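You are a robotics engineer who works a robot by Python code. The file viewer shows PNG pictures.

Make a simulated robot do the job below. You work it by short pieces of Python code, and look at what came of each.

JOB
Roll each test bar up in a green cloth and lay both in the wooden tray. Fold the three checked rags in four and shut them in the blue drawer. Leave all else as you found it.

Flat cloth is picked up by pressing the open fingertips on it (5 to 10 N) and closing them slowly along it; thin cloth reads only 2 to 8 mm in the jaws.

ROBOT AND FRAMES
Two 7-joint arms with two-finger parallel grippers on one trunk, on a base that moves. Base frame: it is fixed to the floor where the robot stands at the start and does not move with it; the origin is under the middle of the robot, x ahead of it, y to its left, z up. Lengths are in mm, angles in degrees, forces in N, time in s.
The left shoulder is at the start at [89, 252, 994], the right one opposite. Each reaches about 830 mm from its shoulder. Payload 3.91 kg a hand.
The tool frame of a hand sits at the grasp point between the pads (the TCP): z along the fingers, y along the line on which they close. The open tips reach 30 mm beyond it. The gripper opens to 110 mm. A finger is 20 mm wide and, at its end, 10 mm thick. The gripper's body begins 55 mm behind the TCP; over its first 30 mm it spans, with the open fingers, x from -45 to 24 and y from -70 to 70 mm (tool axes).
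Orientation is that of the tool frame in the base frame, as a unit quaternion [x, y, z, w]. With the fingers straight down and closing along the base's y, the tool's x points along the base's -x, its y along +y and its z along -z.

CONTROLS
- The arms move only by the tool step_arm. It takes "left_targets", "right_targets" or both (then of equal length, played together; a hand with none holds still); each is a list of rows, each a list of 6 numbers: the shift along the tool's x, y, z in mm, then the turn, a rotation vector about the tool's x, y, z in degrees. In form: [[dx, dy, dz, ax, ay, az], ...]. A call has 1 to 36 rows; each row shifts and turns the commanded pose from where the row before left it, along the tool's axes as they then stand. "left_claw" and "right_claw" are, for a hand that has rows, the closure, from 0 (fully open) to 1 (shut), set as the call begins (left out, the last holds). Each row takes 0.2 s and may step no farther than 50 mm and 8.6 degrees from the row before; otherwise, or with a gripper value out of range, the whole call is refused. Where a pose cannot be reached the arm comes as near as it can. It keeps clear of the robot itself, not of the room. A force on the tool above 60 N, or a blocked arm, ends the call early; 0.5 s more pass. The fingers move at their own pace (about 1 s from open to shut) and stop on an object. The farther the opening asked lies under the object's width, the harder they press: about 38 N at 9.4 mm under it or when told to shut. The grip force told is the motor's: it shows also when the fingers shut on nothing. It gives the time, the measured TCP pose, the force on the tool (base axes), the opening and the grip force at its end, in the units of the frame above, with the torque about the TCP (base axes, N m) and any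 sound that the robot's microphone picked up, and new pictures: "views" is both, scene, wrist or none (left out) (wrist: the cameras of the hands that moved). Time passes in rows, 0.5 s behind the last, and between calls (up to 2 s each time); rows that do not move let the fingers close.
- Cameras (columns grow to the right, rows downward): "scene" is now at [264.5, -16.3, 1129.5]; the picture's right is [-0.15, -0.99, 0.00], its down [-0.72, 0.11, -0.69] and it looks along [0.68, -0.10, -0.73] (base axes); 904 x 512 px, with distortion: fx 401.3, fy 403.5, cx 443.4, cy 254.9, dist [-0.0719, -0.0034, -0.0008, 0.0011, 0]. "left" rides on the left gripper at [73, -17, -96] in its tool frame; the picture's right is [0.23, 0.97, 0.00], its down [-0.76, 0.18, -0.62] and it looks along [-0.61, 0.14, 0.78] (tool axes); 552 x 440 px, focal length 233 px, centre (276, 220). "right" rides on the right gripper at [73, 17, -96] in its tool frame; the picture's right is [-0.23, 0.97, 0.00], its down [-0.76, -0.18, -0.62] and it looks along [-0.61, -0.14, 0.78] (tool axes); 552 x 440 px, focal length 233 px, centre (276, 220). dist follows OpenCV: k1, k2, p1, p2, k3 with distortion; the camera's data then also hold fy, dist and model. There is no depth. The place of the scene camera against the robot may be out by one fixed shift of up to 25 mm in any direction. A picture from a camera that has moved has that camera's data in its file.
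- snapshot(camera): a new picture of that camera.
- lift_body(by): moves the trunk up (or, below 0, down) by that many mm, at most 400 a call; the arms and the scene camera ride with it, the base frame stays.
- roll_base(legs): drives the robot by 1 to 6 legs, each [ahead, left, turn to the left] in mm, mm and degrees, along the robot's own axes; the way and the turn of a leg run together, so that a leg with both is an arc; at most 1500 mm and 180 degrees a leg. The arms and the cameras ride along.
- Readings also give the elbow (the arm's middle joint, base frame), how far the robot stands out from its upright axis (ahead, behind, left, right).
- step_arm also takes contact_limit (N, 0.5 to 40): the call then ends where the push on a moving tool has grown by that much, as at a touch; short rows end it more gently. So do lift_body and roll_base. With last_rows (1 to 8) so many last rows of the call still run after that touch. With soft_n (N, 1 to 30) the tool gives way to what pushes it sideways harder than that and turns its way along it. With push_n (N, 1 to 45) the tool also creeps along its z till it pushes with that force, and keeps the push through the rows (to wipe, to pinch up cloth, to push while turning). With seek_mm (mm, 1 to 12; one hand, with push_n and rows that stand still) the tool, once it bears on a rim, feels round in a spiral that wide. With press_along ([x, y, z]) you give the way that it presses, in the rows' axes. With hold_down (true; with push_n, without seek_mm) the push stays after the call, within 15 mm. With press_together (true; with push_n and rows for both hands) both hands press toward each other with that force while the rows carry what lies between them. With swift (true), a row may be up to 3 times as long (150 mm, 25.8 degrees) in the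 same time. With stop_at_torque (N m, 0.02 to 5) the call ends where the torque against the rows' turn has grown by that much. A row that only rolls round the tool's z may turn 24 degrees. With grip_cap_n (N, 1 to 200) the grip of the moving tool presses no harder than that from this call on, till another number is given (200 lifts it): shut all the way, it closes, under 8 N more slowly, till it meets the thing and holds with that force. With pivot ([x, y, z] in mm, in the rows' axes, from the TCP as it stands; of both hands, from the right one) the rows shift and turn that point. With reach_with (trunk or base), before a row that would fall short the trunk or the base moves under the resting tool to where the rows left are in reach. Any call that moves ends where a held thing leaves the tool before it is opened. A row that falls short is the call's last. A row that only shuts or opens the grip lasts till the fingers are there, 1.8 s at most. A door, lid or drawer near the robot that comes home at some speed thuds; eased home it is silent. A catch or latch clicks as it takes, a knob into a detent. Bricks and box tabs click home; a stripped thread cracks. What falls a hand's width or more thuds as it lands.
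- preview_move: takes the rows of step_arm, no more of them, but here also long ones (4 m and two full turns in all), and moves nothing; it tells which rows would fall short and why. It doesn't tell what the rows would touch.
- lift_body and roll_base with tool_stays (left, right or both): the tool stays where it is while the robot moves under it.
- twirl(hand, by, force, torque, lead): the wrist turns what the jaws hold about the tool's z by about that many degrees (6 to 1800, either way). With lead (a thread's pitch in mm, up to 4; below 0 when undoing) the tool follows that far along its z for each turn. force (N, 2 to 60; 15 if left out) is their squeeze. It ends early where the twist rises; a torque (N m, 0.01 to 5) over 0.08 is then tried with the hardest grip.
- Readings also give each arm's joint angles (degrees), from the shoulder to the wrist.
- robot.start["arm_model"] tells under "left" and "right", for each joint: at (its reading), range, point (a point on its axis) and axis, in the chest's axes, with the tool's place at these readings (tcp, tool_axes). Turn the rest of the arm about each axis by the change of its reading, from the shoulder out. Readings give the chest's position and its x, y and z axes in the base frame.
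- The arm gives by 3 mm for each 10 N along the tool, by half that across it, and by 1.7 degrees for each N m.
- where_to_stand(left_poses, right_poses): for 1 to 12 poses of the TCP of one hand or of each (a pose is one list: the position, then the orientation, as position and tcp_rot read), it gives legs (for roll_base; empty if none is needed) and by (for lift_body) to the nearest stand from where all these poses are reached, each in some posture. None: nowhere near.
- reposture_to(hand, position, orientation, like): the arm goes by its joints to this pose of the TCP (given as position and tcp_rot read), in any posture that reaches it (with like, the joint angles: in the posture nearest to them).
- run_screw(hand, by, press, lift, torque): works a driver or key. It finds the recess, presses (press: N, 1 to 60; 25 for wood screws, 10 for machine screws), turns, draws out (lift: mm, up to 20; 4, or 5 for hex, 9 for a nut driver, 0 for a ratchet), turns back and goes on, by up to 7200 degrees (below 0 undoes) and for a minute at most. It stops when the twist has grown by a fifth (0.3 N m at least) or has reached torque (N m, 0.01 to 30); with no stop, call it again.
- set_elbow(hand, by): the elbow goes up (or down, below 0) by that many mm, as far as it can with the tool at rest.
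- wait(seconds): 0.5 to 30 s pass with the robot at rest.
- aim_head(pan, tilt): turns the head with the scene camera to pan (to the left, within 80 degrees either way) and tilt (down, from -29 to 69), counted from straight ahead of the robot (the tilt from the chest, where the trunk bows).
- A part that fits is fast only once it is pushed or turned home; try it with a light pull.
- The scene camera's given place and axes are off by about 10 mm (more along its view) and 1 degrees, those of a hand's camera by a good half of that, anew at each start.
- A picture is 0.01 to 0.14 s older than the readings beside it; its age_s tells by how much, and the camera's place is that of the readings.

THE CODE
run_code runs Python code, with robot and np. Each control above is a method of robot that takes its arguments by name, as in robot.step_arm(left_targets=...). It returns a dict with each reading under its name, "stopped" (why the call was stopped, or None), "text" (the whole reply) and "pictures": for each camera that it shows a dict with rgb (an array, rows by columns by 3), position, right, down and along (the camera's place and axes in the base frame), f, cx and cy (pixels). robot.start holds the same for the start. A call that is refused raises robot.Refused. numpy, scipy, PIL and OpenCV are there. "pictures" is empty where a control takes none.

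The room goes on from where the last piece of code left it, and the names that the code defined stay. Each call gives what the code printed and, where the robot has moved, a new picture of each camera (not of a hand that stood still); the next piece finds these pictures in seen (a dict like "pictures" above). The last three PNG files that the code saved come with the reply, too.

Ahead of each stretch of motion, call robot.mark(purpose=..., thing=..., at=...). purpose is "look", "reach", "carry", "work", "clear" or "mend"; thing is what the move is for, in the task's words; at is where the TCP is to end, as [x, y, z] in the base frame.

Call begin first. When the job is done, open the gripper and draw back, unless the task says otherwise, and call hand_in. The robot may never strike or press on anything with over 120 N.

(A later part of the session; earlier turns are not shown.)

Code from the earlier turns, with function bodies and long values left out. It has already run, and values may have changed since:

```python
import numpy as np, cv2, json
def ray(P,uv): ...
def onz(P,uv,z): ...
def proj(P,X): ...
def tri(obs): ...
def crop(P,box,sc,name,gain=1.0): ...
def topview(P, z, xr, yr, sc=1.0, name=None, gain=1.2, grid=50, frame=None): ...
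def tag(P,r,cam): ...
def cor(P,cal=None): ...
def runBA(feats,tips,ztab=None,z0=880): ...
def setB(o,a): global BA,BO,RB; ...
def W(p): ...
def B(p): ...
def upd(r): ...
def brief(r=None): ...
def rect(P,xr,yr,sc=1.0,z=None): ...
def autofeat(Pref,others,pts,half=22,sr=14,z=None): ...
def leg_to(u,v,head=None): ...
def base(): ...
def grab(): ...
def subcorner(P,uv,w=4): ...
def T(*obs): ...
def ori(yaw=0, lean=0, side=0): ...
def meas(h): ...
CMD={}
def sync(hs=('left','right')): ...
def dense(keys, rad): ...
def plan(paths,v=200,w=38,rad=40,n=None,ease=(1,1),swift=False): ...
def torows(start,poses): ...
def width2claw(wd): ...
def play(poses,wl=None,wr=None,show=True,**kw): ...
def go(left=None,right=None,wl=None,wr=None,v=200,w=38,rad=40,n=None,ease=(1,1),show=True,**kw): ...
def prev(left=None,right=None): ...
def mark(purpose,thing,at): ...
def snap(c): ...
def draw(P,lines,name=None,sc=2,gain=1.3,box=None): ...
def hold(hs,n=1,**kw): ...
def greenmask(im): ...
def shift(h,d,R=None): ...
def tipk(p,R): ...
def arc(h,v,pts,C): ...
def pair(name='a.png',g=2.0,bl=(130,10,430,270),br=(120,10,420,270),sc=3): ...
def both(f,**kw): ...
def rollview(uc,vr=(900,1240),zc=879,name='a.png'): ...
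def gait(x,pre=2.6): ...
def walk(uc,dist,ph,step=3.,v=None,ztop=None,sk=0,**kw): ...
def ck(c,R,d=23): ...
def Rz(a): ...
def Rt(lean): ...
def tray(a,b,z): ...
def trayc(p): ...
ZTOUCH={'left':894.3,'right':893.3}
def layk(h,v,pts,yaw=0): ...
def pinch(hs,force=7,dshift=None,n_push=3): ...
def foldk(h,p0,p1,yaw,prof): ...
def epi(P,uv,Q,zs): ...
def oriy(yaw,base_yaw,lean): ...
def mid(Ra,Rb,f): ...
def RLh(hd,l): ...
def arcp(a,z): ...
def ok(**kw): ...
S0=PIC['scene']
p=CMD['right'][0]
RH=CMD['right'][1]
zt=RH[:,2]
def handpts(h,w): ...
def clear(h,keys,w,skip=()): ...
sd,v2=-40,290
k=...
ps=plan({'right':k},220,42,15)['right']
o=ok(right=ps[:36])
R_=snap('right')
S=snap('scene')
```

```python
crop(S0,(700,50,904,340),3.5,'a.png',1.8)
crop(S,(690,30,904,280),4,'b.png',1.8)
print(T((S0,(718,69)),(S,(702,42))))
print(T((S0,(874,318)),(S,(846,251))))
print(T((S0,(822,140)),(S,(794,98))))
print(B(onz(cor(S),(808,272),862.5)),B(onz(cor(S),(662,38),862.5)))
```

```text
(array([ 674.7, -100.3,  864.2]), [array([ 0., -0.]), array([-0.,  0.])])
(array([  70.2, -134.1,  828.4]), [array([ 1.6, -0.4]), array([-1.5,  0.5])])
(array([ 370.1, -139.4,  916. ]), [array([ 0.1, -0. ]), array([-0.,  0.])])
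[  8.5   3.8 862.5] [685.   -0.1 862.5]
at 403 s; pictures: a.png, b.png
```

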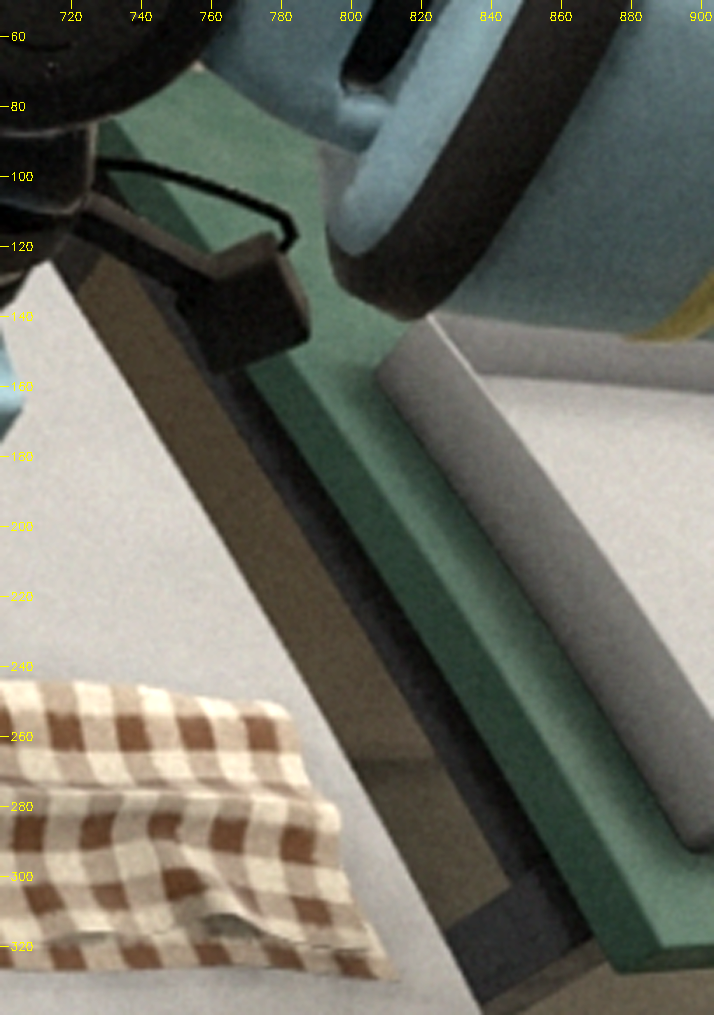

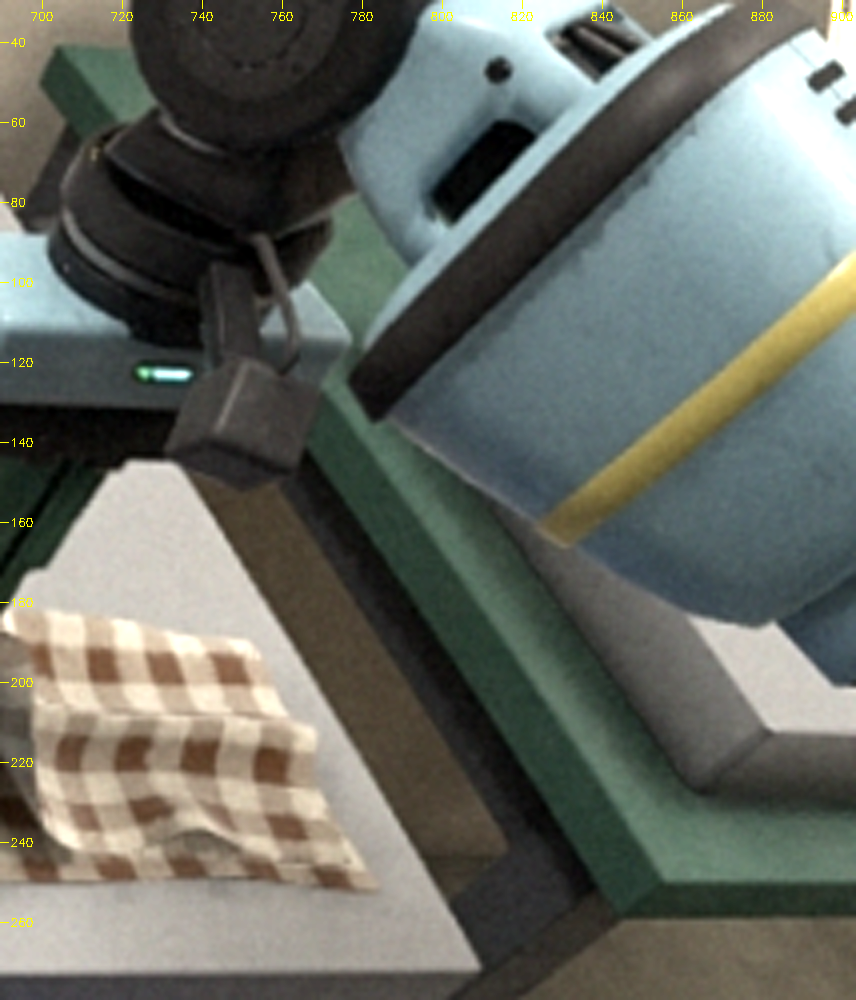

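```python
mark('mend','brown checked rag',[112,250,895])
go(right=[(np.array([112,222,925.]),ori(0)),(np.array([112,230,903.]),ori(0)),(np.array([112,229,895.5]),ori(0))],v=110,rad=10,show=False)
play({'right':[shift('right',[0,d,0]) for d in(9,19,23)]},wr=50,grip_cap_n=200,show=False)
go(right=[shift('right',[0,2,20]),(np.array([112,225,955.]),ori(0))],v=130,rad=10)
R_=snap('right');crop(R_,(60,20,420,290),3,'b.png',1.4)
S=snap('scene');crop(S,(590,130,800,270),5,'a.png',1.7)
```

```text
TEXT ["right joints allow a turn about the tool's z of: [160.0, -200.0]"]
  TEXT ["right joints allow a turn about the tool's z of: [140.0, -210.0]"]
t=407.1 stop=None
 left B=[ -6.8 648.1 990.2] z=[  -0.    0. -100.] y=[ 98. -18.  -0.] F=[-0.5  0.6 -0.1] w=21.8 g=0.1 q=[ 125.   30. -110.  108.   98.  -74.  -25.]
 right B=[111.8 224.8 951.5] z=[  -1.    0. -100.] y=[  1. 100.   0.] F=[-0.3 -0.1  0.6] w=50.3 g=0.1 q=[ 87.  42. -62.  81.  72. -99.  34.]
  err right [-0.2 -0.2 -3.5] 0.6 rows 5
  TEXT ["right joints allow a turn about the tool's z of: [140.0, -200.0]"]
at 407 s; pictures: scene, right, b.png, a.png
```

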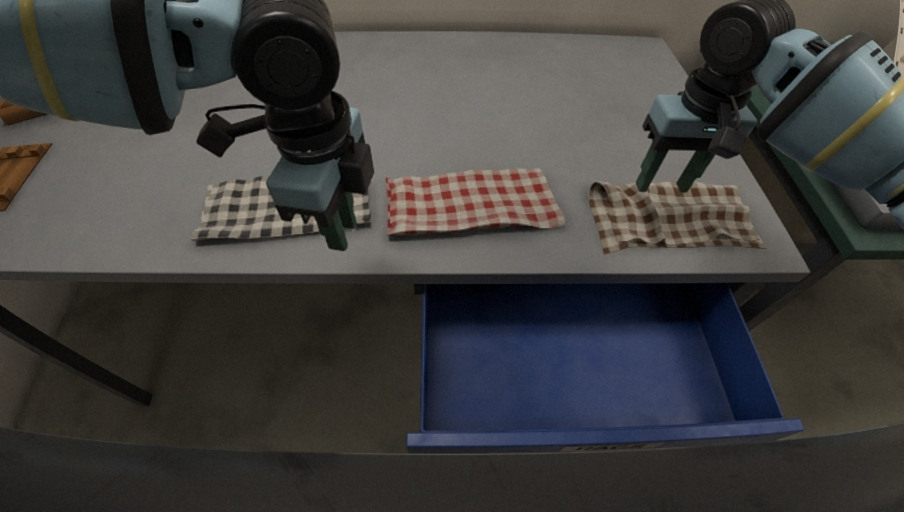

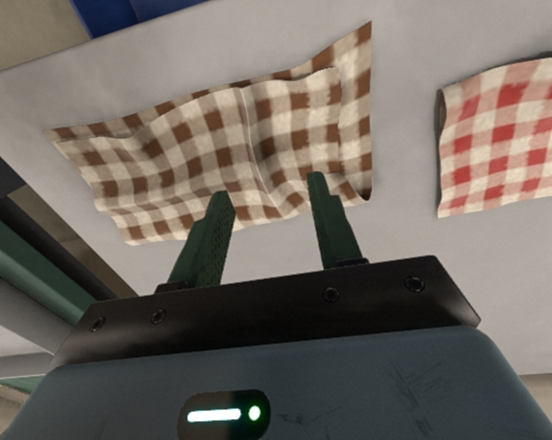

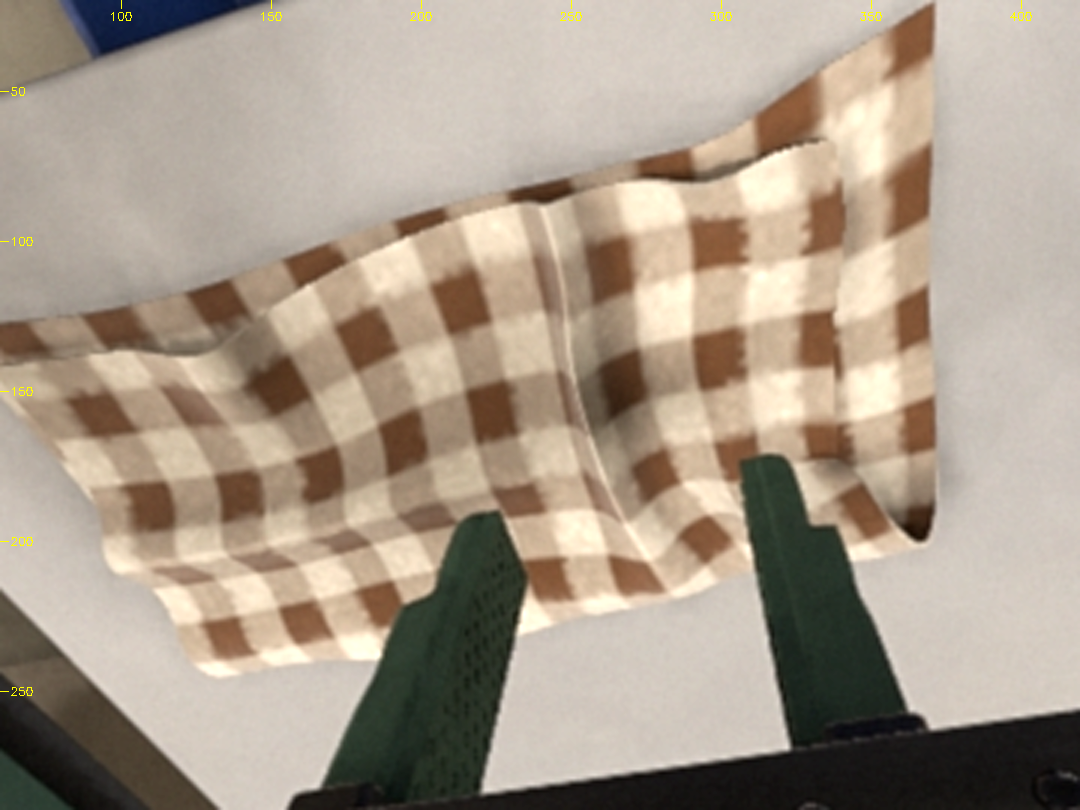

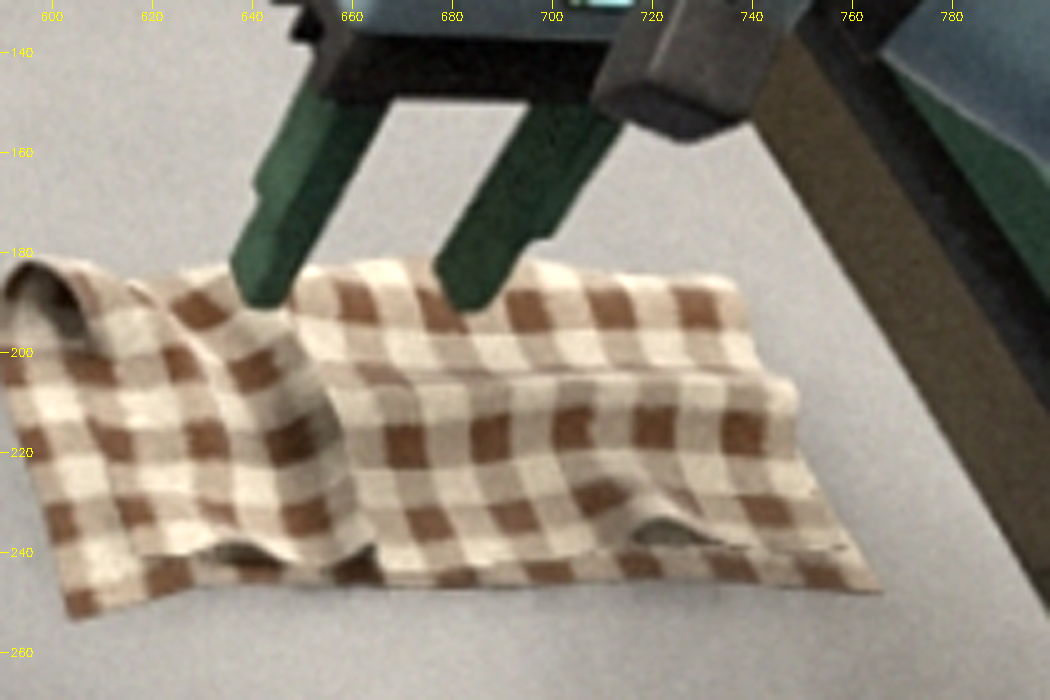

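```python
for uv,z in[((250,145),880),((339,130),867),((370,130),865),((85,180),868)]: print(B(onz(cor(R_),uv,z)))
_=topview(cor(R_),868,(20,200),(20,330),3.5,'t.png',grid=20,frame=W,gain=1.4)
```

```text
[ 92. 214. 880.]
[100.2 280.5 867. ]
[106.1 303.9 865. ]
[ 93.8  60.7 868. ]
at 407 s; pictures: t.png
```

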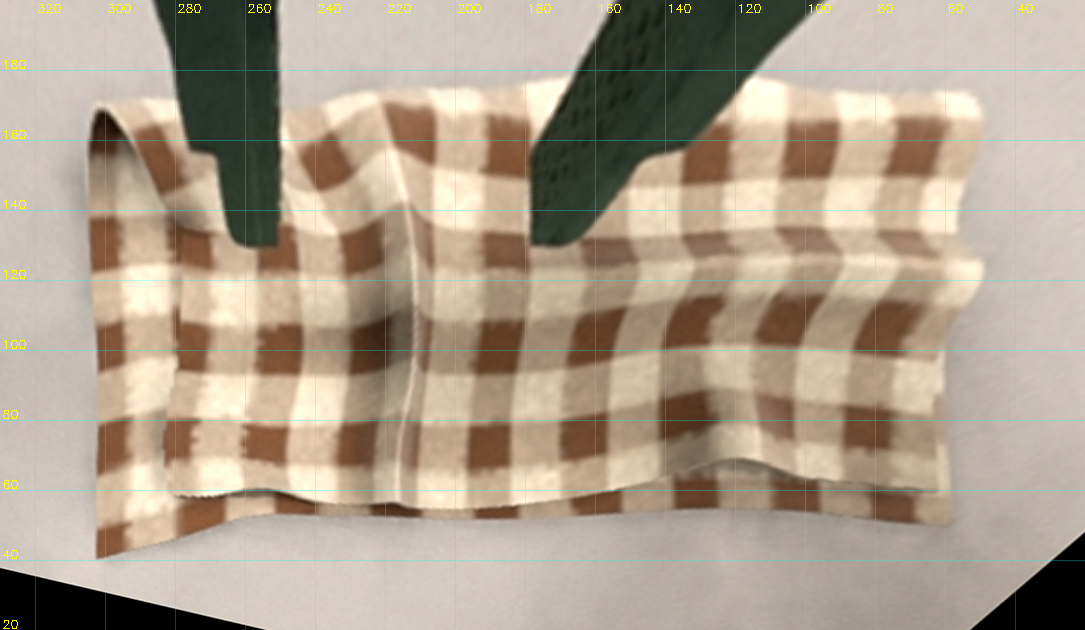

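```python
mark('mend','brown checked rag',[102,224,895])
go(right=[(np.array([102,212.5,912.]),ori(0)),(np.array([102,212.5,895.0]),ori(0))],wr=75,v=90,rad=8)
play({'right':[shift('right',[0,d,0]) for d in(7,12)]},wr=99)
R_=snap('right');crop(R_,(40,20,460,290),2.6,'b.png',1.4)
S=snap('scene');crop(S,(570,130,800,270),5,'a.png',1.7)
```

```text
t=408.6 stop=None
 left B=[ -7.1 648.2 990.4] z=[   0.    0. -100.] y=[ 98. -18.   0.] F=[-0.5  0.4  0. ] w=21.8 g=0.1 q=[ 125.   30. -110.  108.   98.  -74.  -25.]
 right B=[101.6 212.4 894. ] z=[  -1.    0. -100.] y=[  1. 100.   0.] F=[-0.8  0.1  4.4] w=75.1 g=0.1 q=[ 82.  43. -65.  81.  70. -92.  33.]
  err right [-0.4 -0.1 -1. ] 0.5 rows 6
  TEXT ["right joints allow a turn about the tool's z of: [160.0, -200.0]"]
t=409.3 stop=None
 left B=[ -7.1 648.1 990.1] z=[  -0.    0. -100.] y=[ 98. -18.  -0.] F=[-0.6  0.4  0. ] w=21.8 g=0.1 q=[ 125.   30. -110.  108.   98.  -74.  -25.]
 right B=[102.3 223.6 894.2] z=[  -0.    0. -100.] y=[  1. 100.   0.] F=[-0.2 -1.8  5.4] w=98.8 g=0.1 q=[ 82.  42. -65.  81.  69. -92.  34.]
  err right [ 0.3 -0.9 -0.8] 0.3 rows 2
  TEXT ["right joints allow a turn about the tool's z of: [140.0, -210.0]"]
at 409 s; pictures: scene, right, b.png, a.png
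```

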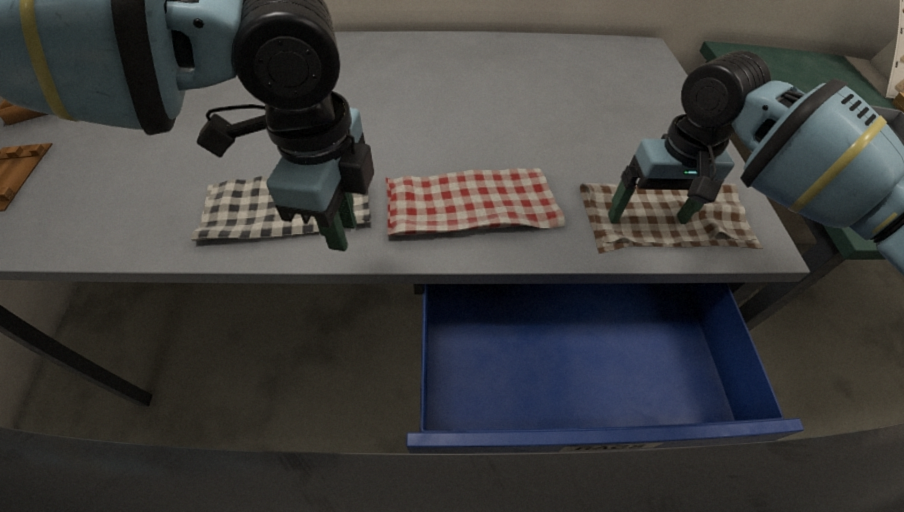

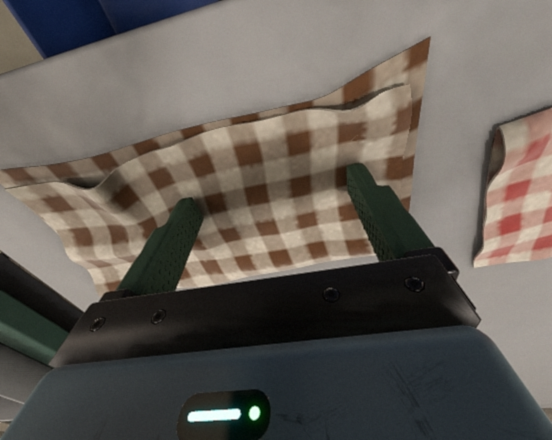

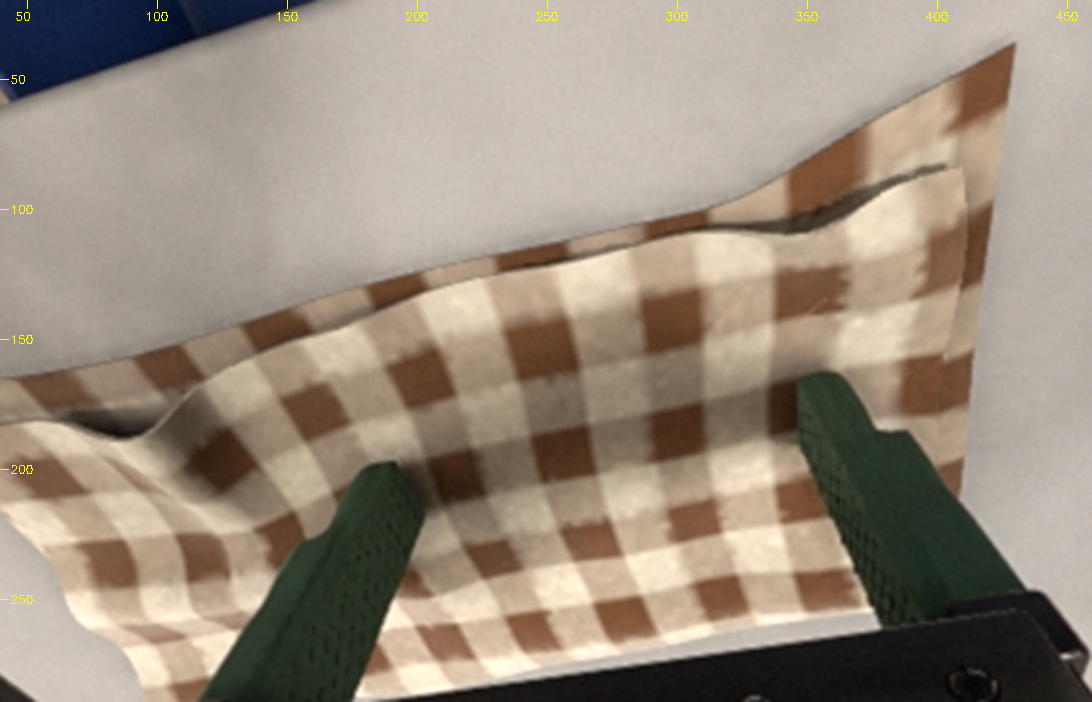

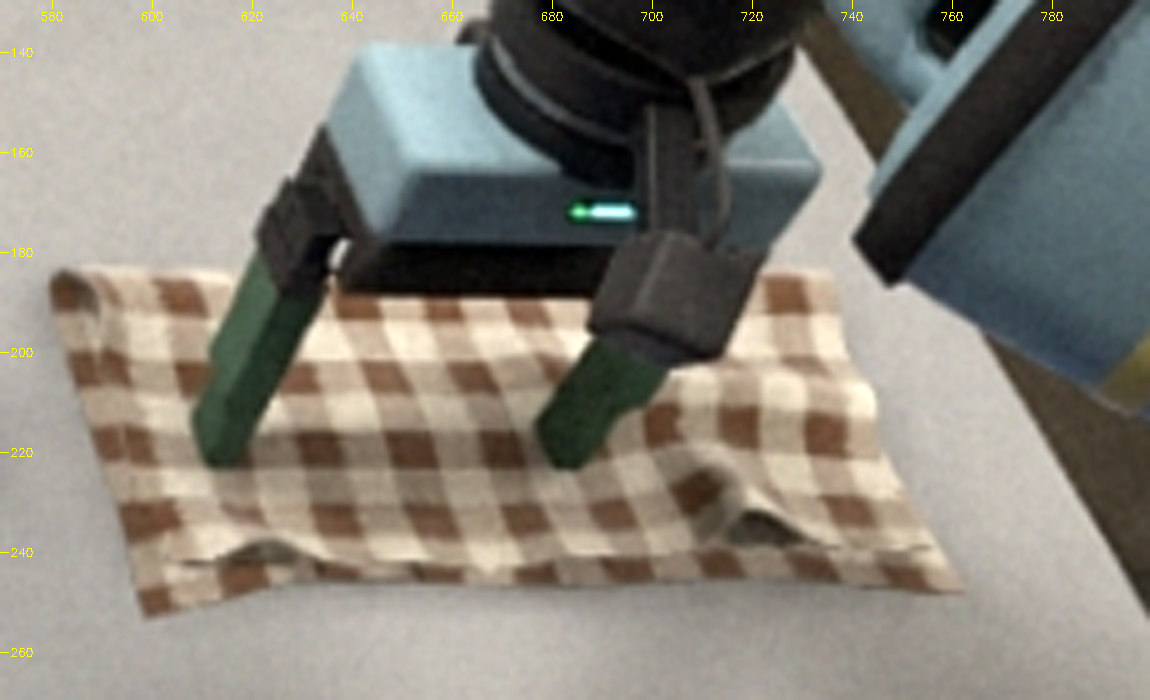

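```python
kk=[(np.array([122,220,895.]),ori(-35)),(np.array([139,211,895.]),ori(-90))]
ps=plan({'right':kk},100,36,20)['right'];o=ok(right=ps);print(o,len(ps))
if o[0]:
    mark('work','brown checked rag',kk[-1][0])
    play({'right':ps},push_n=4)
    S=snap('scene');R_=snap('right')
    _=topview(cor(S),866,(-60,280),(60,400),3,'t.png',grid=20,frame=W,gain=1.6)
```

```text
(True, 'every row is in reach') 15
t=412.7 stop=None
 left B=[ -6.9 648.1 990.3] z=[  -0.    0. -100.] y=[ 98. -18.  -0.] F=[-0.3  0.5  0.2] w=21.8 g=0.1 q=[ 125.   30. -110.  108.   98.  -74.  -25.]
 right B=[138.9 211.8 893.8] z=[   0.    0. -100.] y=[100.  -0.   0.] F=[0.2 0.3 3.8] w=99.2 g=0.1 q=[ 79.  35. -53.  69.  60. -96. 114.]
  err right [0. 0. 0.] 0.0 rows 15
  TEXT ["right joints allow a turn about the tool's z of: [60.0, -290.0]"]
at 413 s; pictures: scene, right, t.png
```

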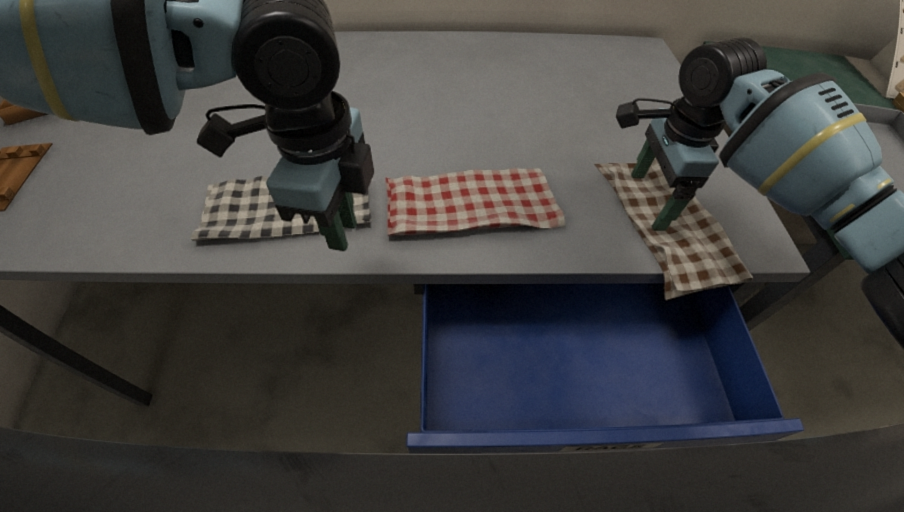

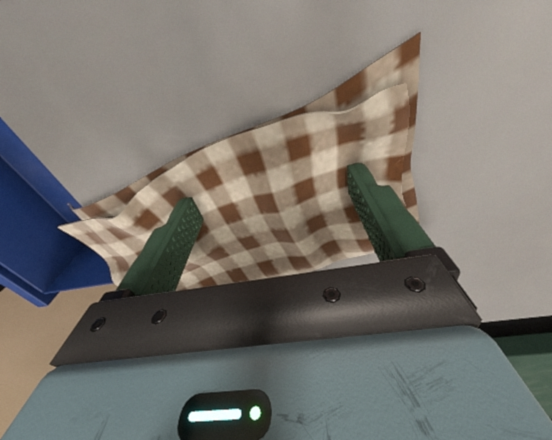

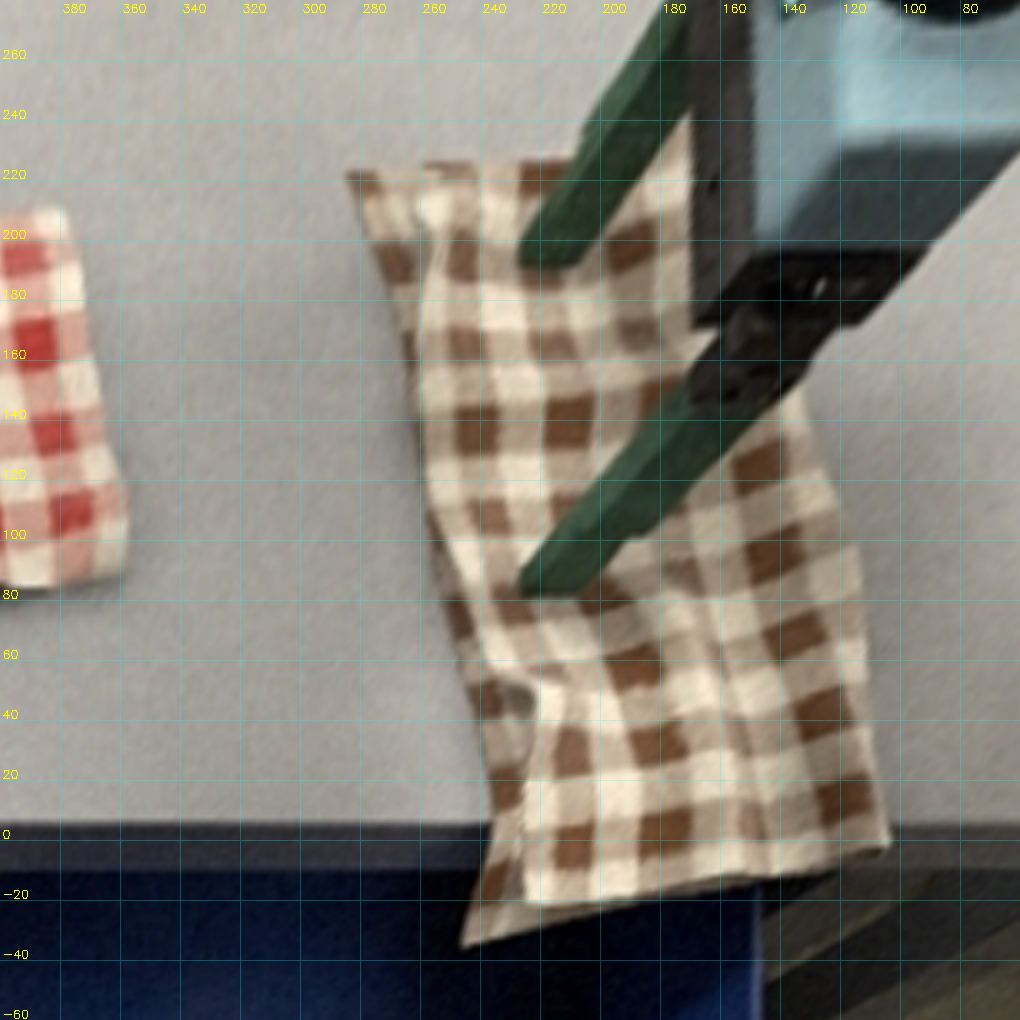

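```python
p0=CMD['right'][0].copy()
kk=[(np.array([130,208,p0[2]]),ori(-98))]
play({'right':plan({'right':kk},40,20,20)['right']},push_n=4)
RE=ori(-90,-68);zt=RE[:,2]
k=[(np.array([125,208,930.]),ori(-97)),(np.array([20,195,965.]),ori(-92,-30)),tipk(np.array([-2,185,868.])-60*zt+[0,0,4],RE)]
ps=plan({'right':k},200,40,40)['right'];o=ok(right=ps);print(o,len(ps),clear('right',k[1:],56))
if o[0]:
    mark('reach','brown checked rag',[-28,185,878])
    play({'right':ps},wr=56)
    S=snap('scene');R_=snap('right')
    _=topview(cor(S),864,(-60,280),(60,400),3,'t.png',grid=20,frame=W,gain=1.6)
    crop(R_,(120,20,440,290),3.4,'b.png',1.5)
```

```text
t=413.9 stop=None
 left B=[ -7.  648.1 990.3] z=[  -0.    0. -100.] y=[ 98. -18.  -0.] F=[-0.4  0.5  0.2] w=21.8 g=0.0 q=[ 125.   30. -110.  108.   98.  -74.  -25.]
 right B=[130.  207.4 894.1] z=[  -0.   -1. -100.] y=[ 99. -14.   0.] F=[0.5 0.3 4. ] w=99.2 g=0.1 q=[ 78.  36. -52.  72.  60. -98. 123.]
  err right [0. 0. 0.] 0.0 rows 4
  TEXT ["right joints allow a turn about the tool's z of: [70.0, -300.0]"]
(True, 'every row is in reach') 12 {'front': 34, 'bench': 4, 'wl': 302, 'wr': 47, 'bar': 120}
t=417.1 stop=None
 left B=[ -6.7 648.  990.8] z=[   0.    0. -100.] y=[ 98. -17.   0.] F=[-0.7  0.3  0.1] w=21.8 g=0.0 q=[ 125.   30. -110.  108.   98.  -74.  -25.]
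 right B=[-85.5 185.1 907.6] z=[ 93.   0. -38.] y=[38.  0. 93.] F=[ 2.4 -1.3  0.3] w=55.9 g=0.1 q=[-19.  63.  -5. 140. -29. -46. 173.]
  err right [-0.1  0.1  1.9] 0.3 rows 12
  TEXT ["right joints allow a turn about the tool's z of: [100.0, -360.0]"]
at 417 s; pictures: scene, right, t.png, b.png
```

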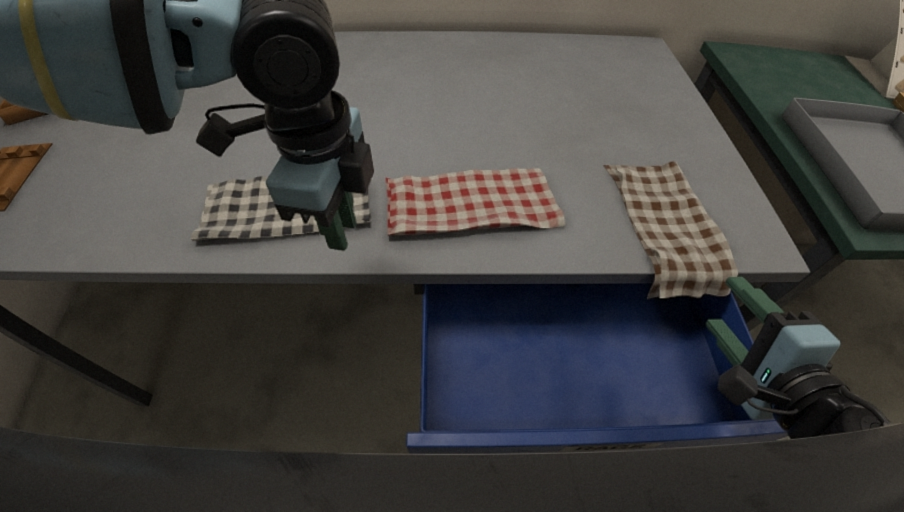

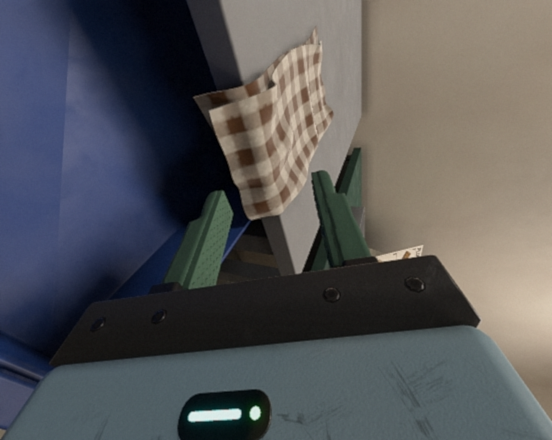

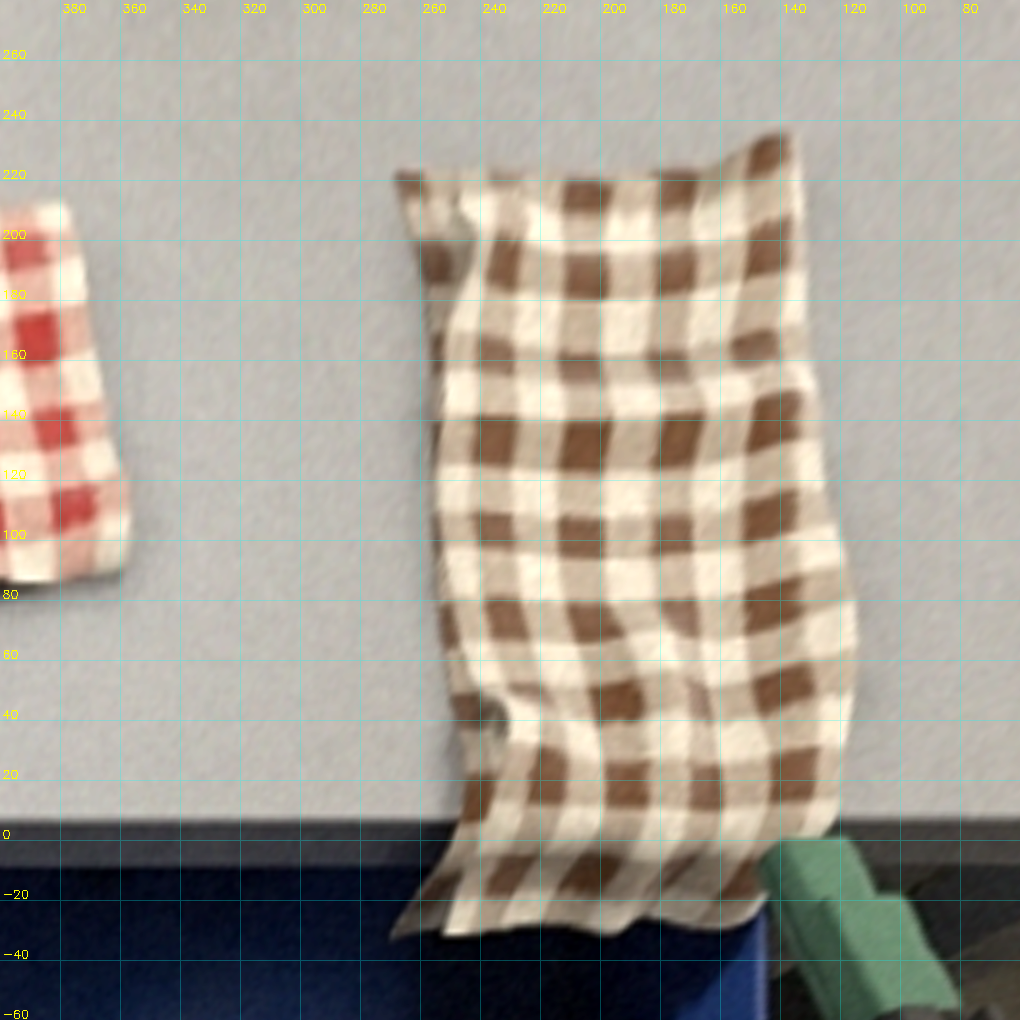

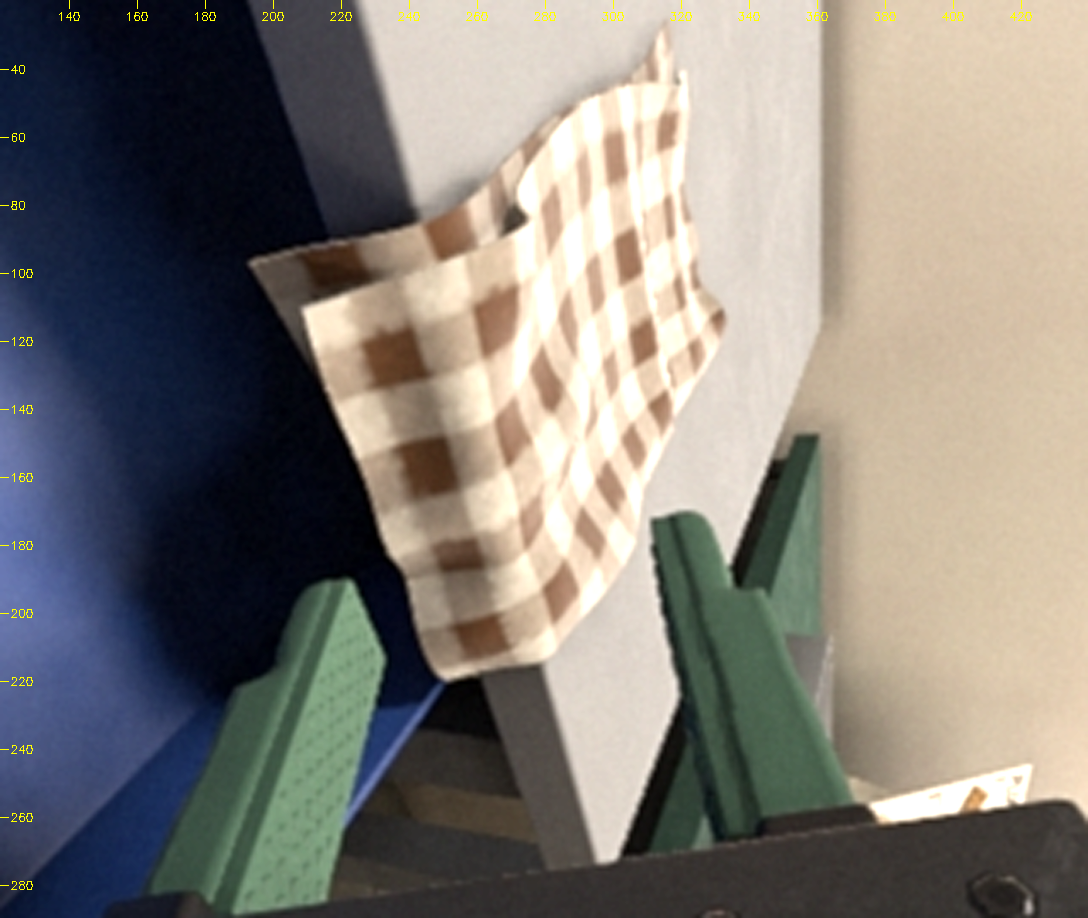

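```python
import inspect
PS=snap('scene');PR=snap('right');PL=snap('left')
crop(PR,(0,0,552,440),2,'r.png',1.3)
crop(PS,(0,0,904,512),1.6,'s.png',1.1)
crop(PL,(0,0,552,440),2,'l.png',1.3)
brief()
```

```text
t=417.1 stop=None
 left B=[ -6.7 648.  990.8] z=[   0.    0. -100.] y=[ 98. -17.   0.] F=[-0.7  0.3  0.1] w=21.8 g=0.0 q=[ 125.   30. -110.  108.   98.  -74.  -25.]
 right B=[-85.5 185.1 907.6] z=[ 93.   0. -38.] y=[38.  0. 93.] F=[ 2.4 -1.3  0.3] w=55.9 g=0.1 q=[-19.  63.  -5. 140. -29. -46. 173.]
at 417 s; pictures: r.png, s.png, l.png
```

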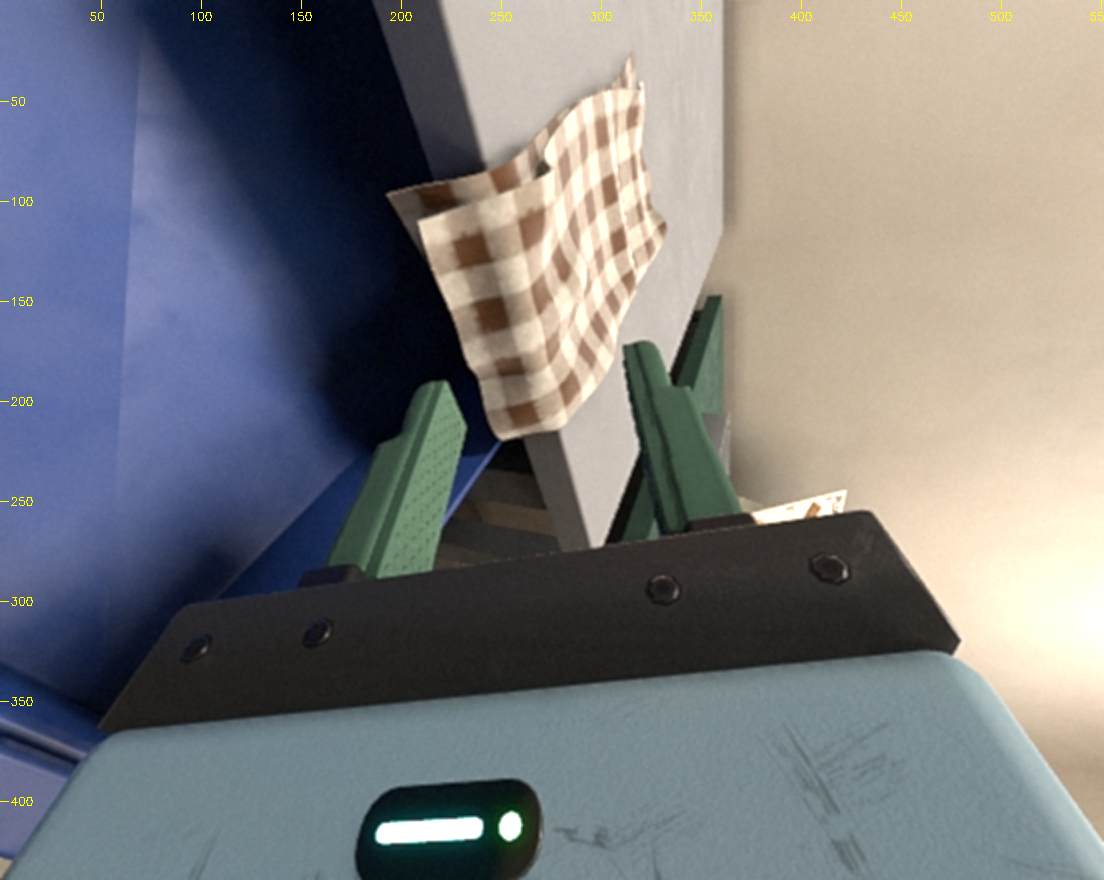

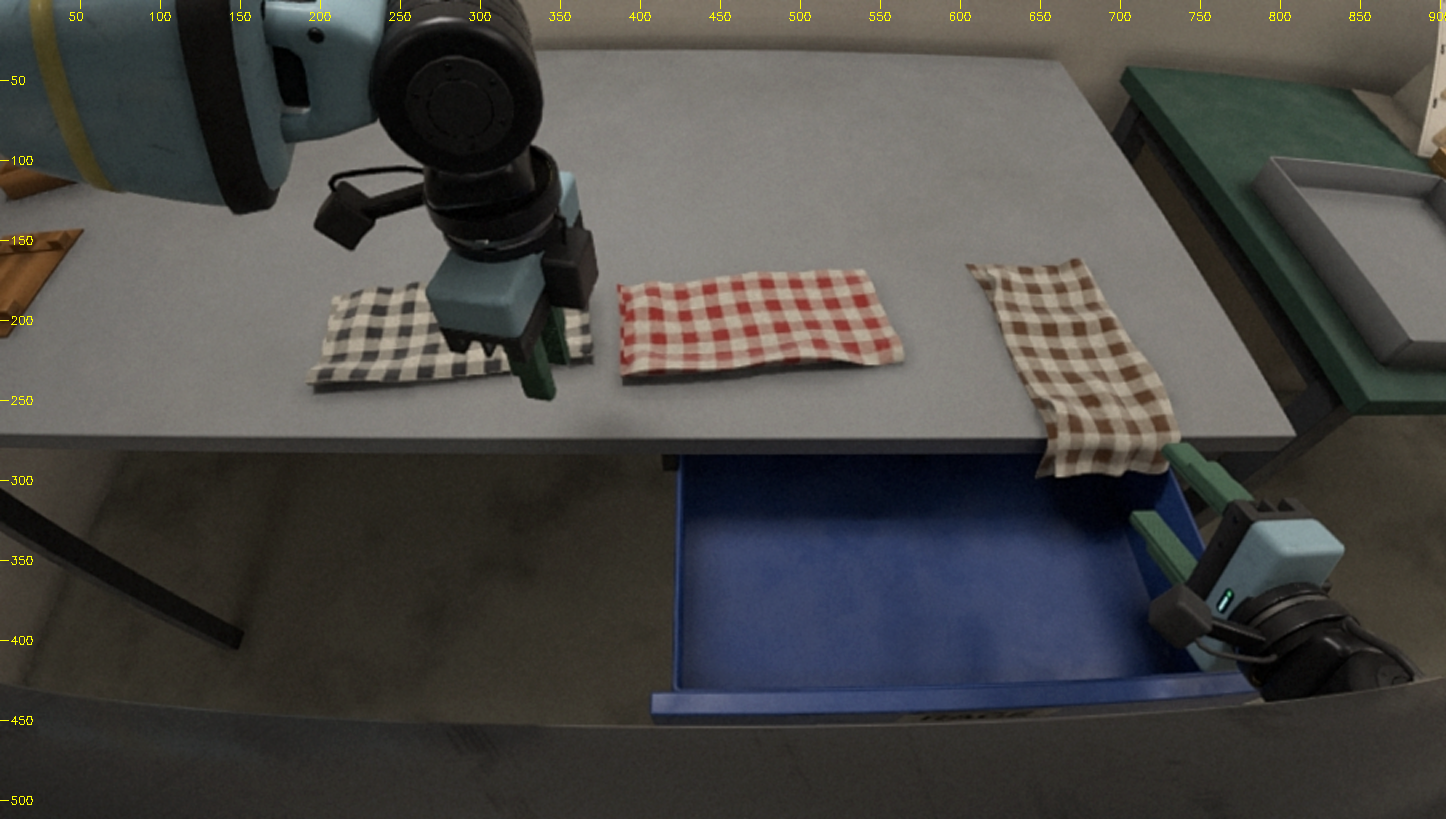

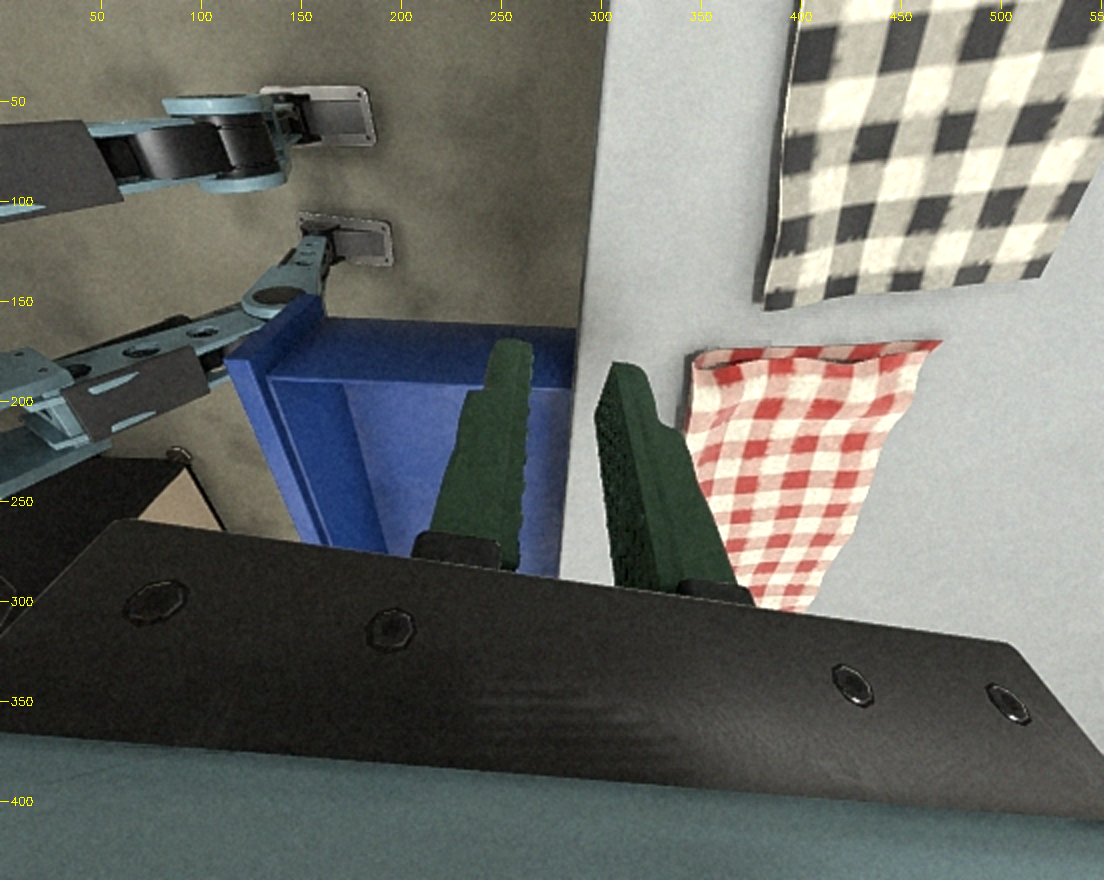

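```python
crop(PS,(625,240,755,320),8,'s.png',1.3)
crop(PR,(170,70,300,240),6,'r.png',1.3)
```

```text
at 417 s; pictures: s.png, r.png
```

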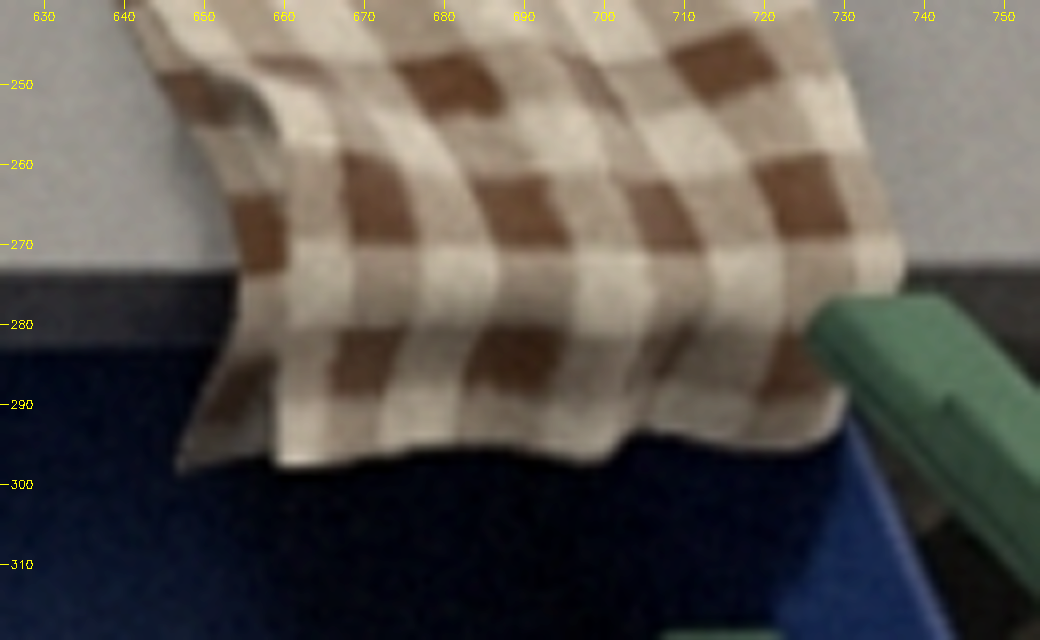

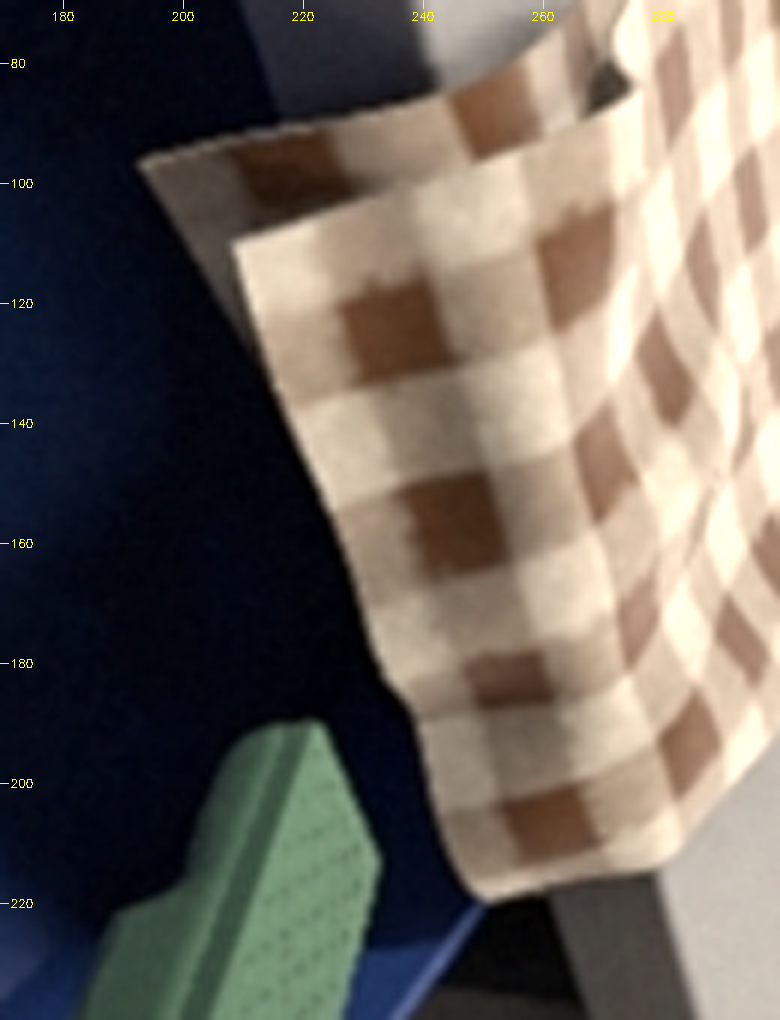

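```python
for n,a,b in [('low corner',(646.5,298.5),(192.5,96.5)),('top corner',(659,297.5),(208,110)),('crease',(729.5,292.5),(250,219.5)),('mid end',(699,297),(233,183)),('check2',(689,285),(246,157)),('check1',(670,285),(235,124)),('c3',(689,266),(269,148))]:
    print(n,T((PS,a),(PR,b)))
```

```text
low corner (array([ -4.6, 239.7, 815.6]), [array([ 0.6, -0.7]), array([-1.8, -0.7])])
top corner (array([-12. , 230.1, 831.9]), [array([ 0.9, -0.8]), array([-2.1, -1. ])])
crease (array([ -3.2, 113. , 826.4]), [array([ 1.5, -0. ]), array([-1. , -1.5])])
mid end (array([ -9.2, 163.8, 826.5]), [array([ 1.7, -0.6]), array([-2. , -1.6])])
check2 (array([  1.2, 184.9, 843.2]), [array([ 1.5, -0.6]), array([-2. , -1.6])])
check1 (array([  2. , 213.7, 842.3]), [array([ 1.1, -0.7]), array([-1.9, -1.2])])
c3 (array([ 25.8, 181.9, 854.8]), [array([ 1.7, -0.6]), array([-1.8, -1.7])])
at 417 s; pictures: none, as the robot has not moved
```

```python
L=[[(6,0,862.5),(6,600,862.5)],[(6,0,833),(6,600,833)],[(6,0,862.5),(690,0,862.5)],[(6,0,862.5),(6,0,833)]]
draw(PR,L,'r.png',sc=3,box=(130,0,400,320))
draw(PS,L,'s.png',sc=4,box=(560,200,840,340))
print(B(cor(PR)['position']),B(cor(PS)['position']))
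for uv in [(192.5,96.5),(208,110),(250,219.5),(233,183),(222,152),(246,157),(269,148)]:
    C=cor(PR);o=B(C['position']);d=B(np.array(C['position'])+ray(C,uv)[0])-o
    print(uv,[np.round(o+d*(u-o[0])/d[0]) for u in (-30,-20,-10,0,10)])
```

```text
[-165.7  262.   964.8] [-283.6  545.  1318.2]
(192.5, 96.5) [array([-30., 243., 840.]), array([-20., 241., 831.]), array([-10., 240., 822.]), array([  0., 238., 813.]), array([ 10., 237., 804.])]
(208, 110) [array([-30., 233., 849.]), array([-20., 231., 840.]), array([-10., 229., 832.]), array([  0., 227., 823.]), array([ 10., 224., 815.])]
(250, 219.5) [array([-30., 136., 850.]), array([-20., 127., 841.]), array([-10., 117., 833.]), array([  0., 108., 824.]), array([ 10.,  99., 816.])]
(233, 183) [array([-30., 175., 846.]), array([-20., 169., 838.]), array([-10., 163., 829.]), array([  0., 156., 820.]), array([ 10., 150., 811.])]
(222, 152) [array([-30., 203., 847.]), array([-20., 198., 839.]), array([-10., 194., 830.]), array([  0., 190., 821.]), array([ 10., 185., 813.])]
(246, 157) [array([-30., 198., 867.]), array([-20., 193., 860.]), array([-10., 189., 853.]), array([  0., 184., 846.]), array([ 10., 179., 838.])]
(269, 148) [array([-30., 204., 888.]), array([-20., 200., 882.]), array([-10., 195., 877.]), array([  0., 191., 871.]), array([ 10., 187., 865.])]
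at 417 s; pictures: r.png, s.png
```

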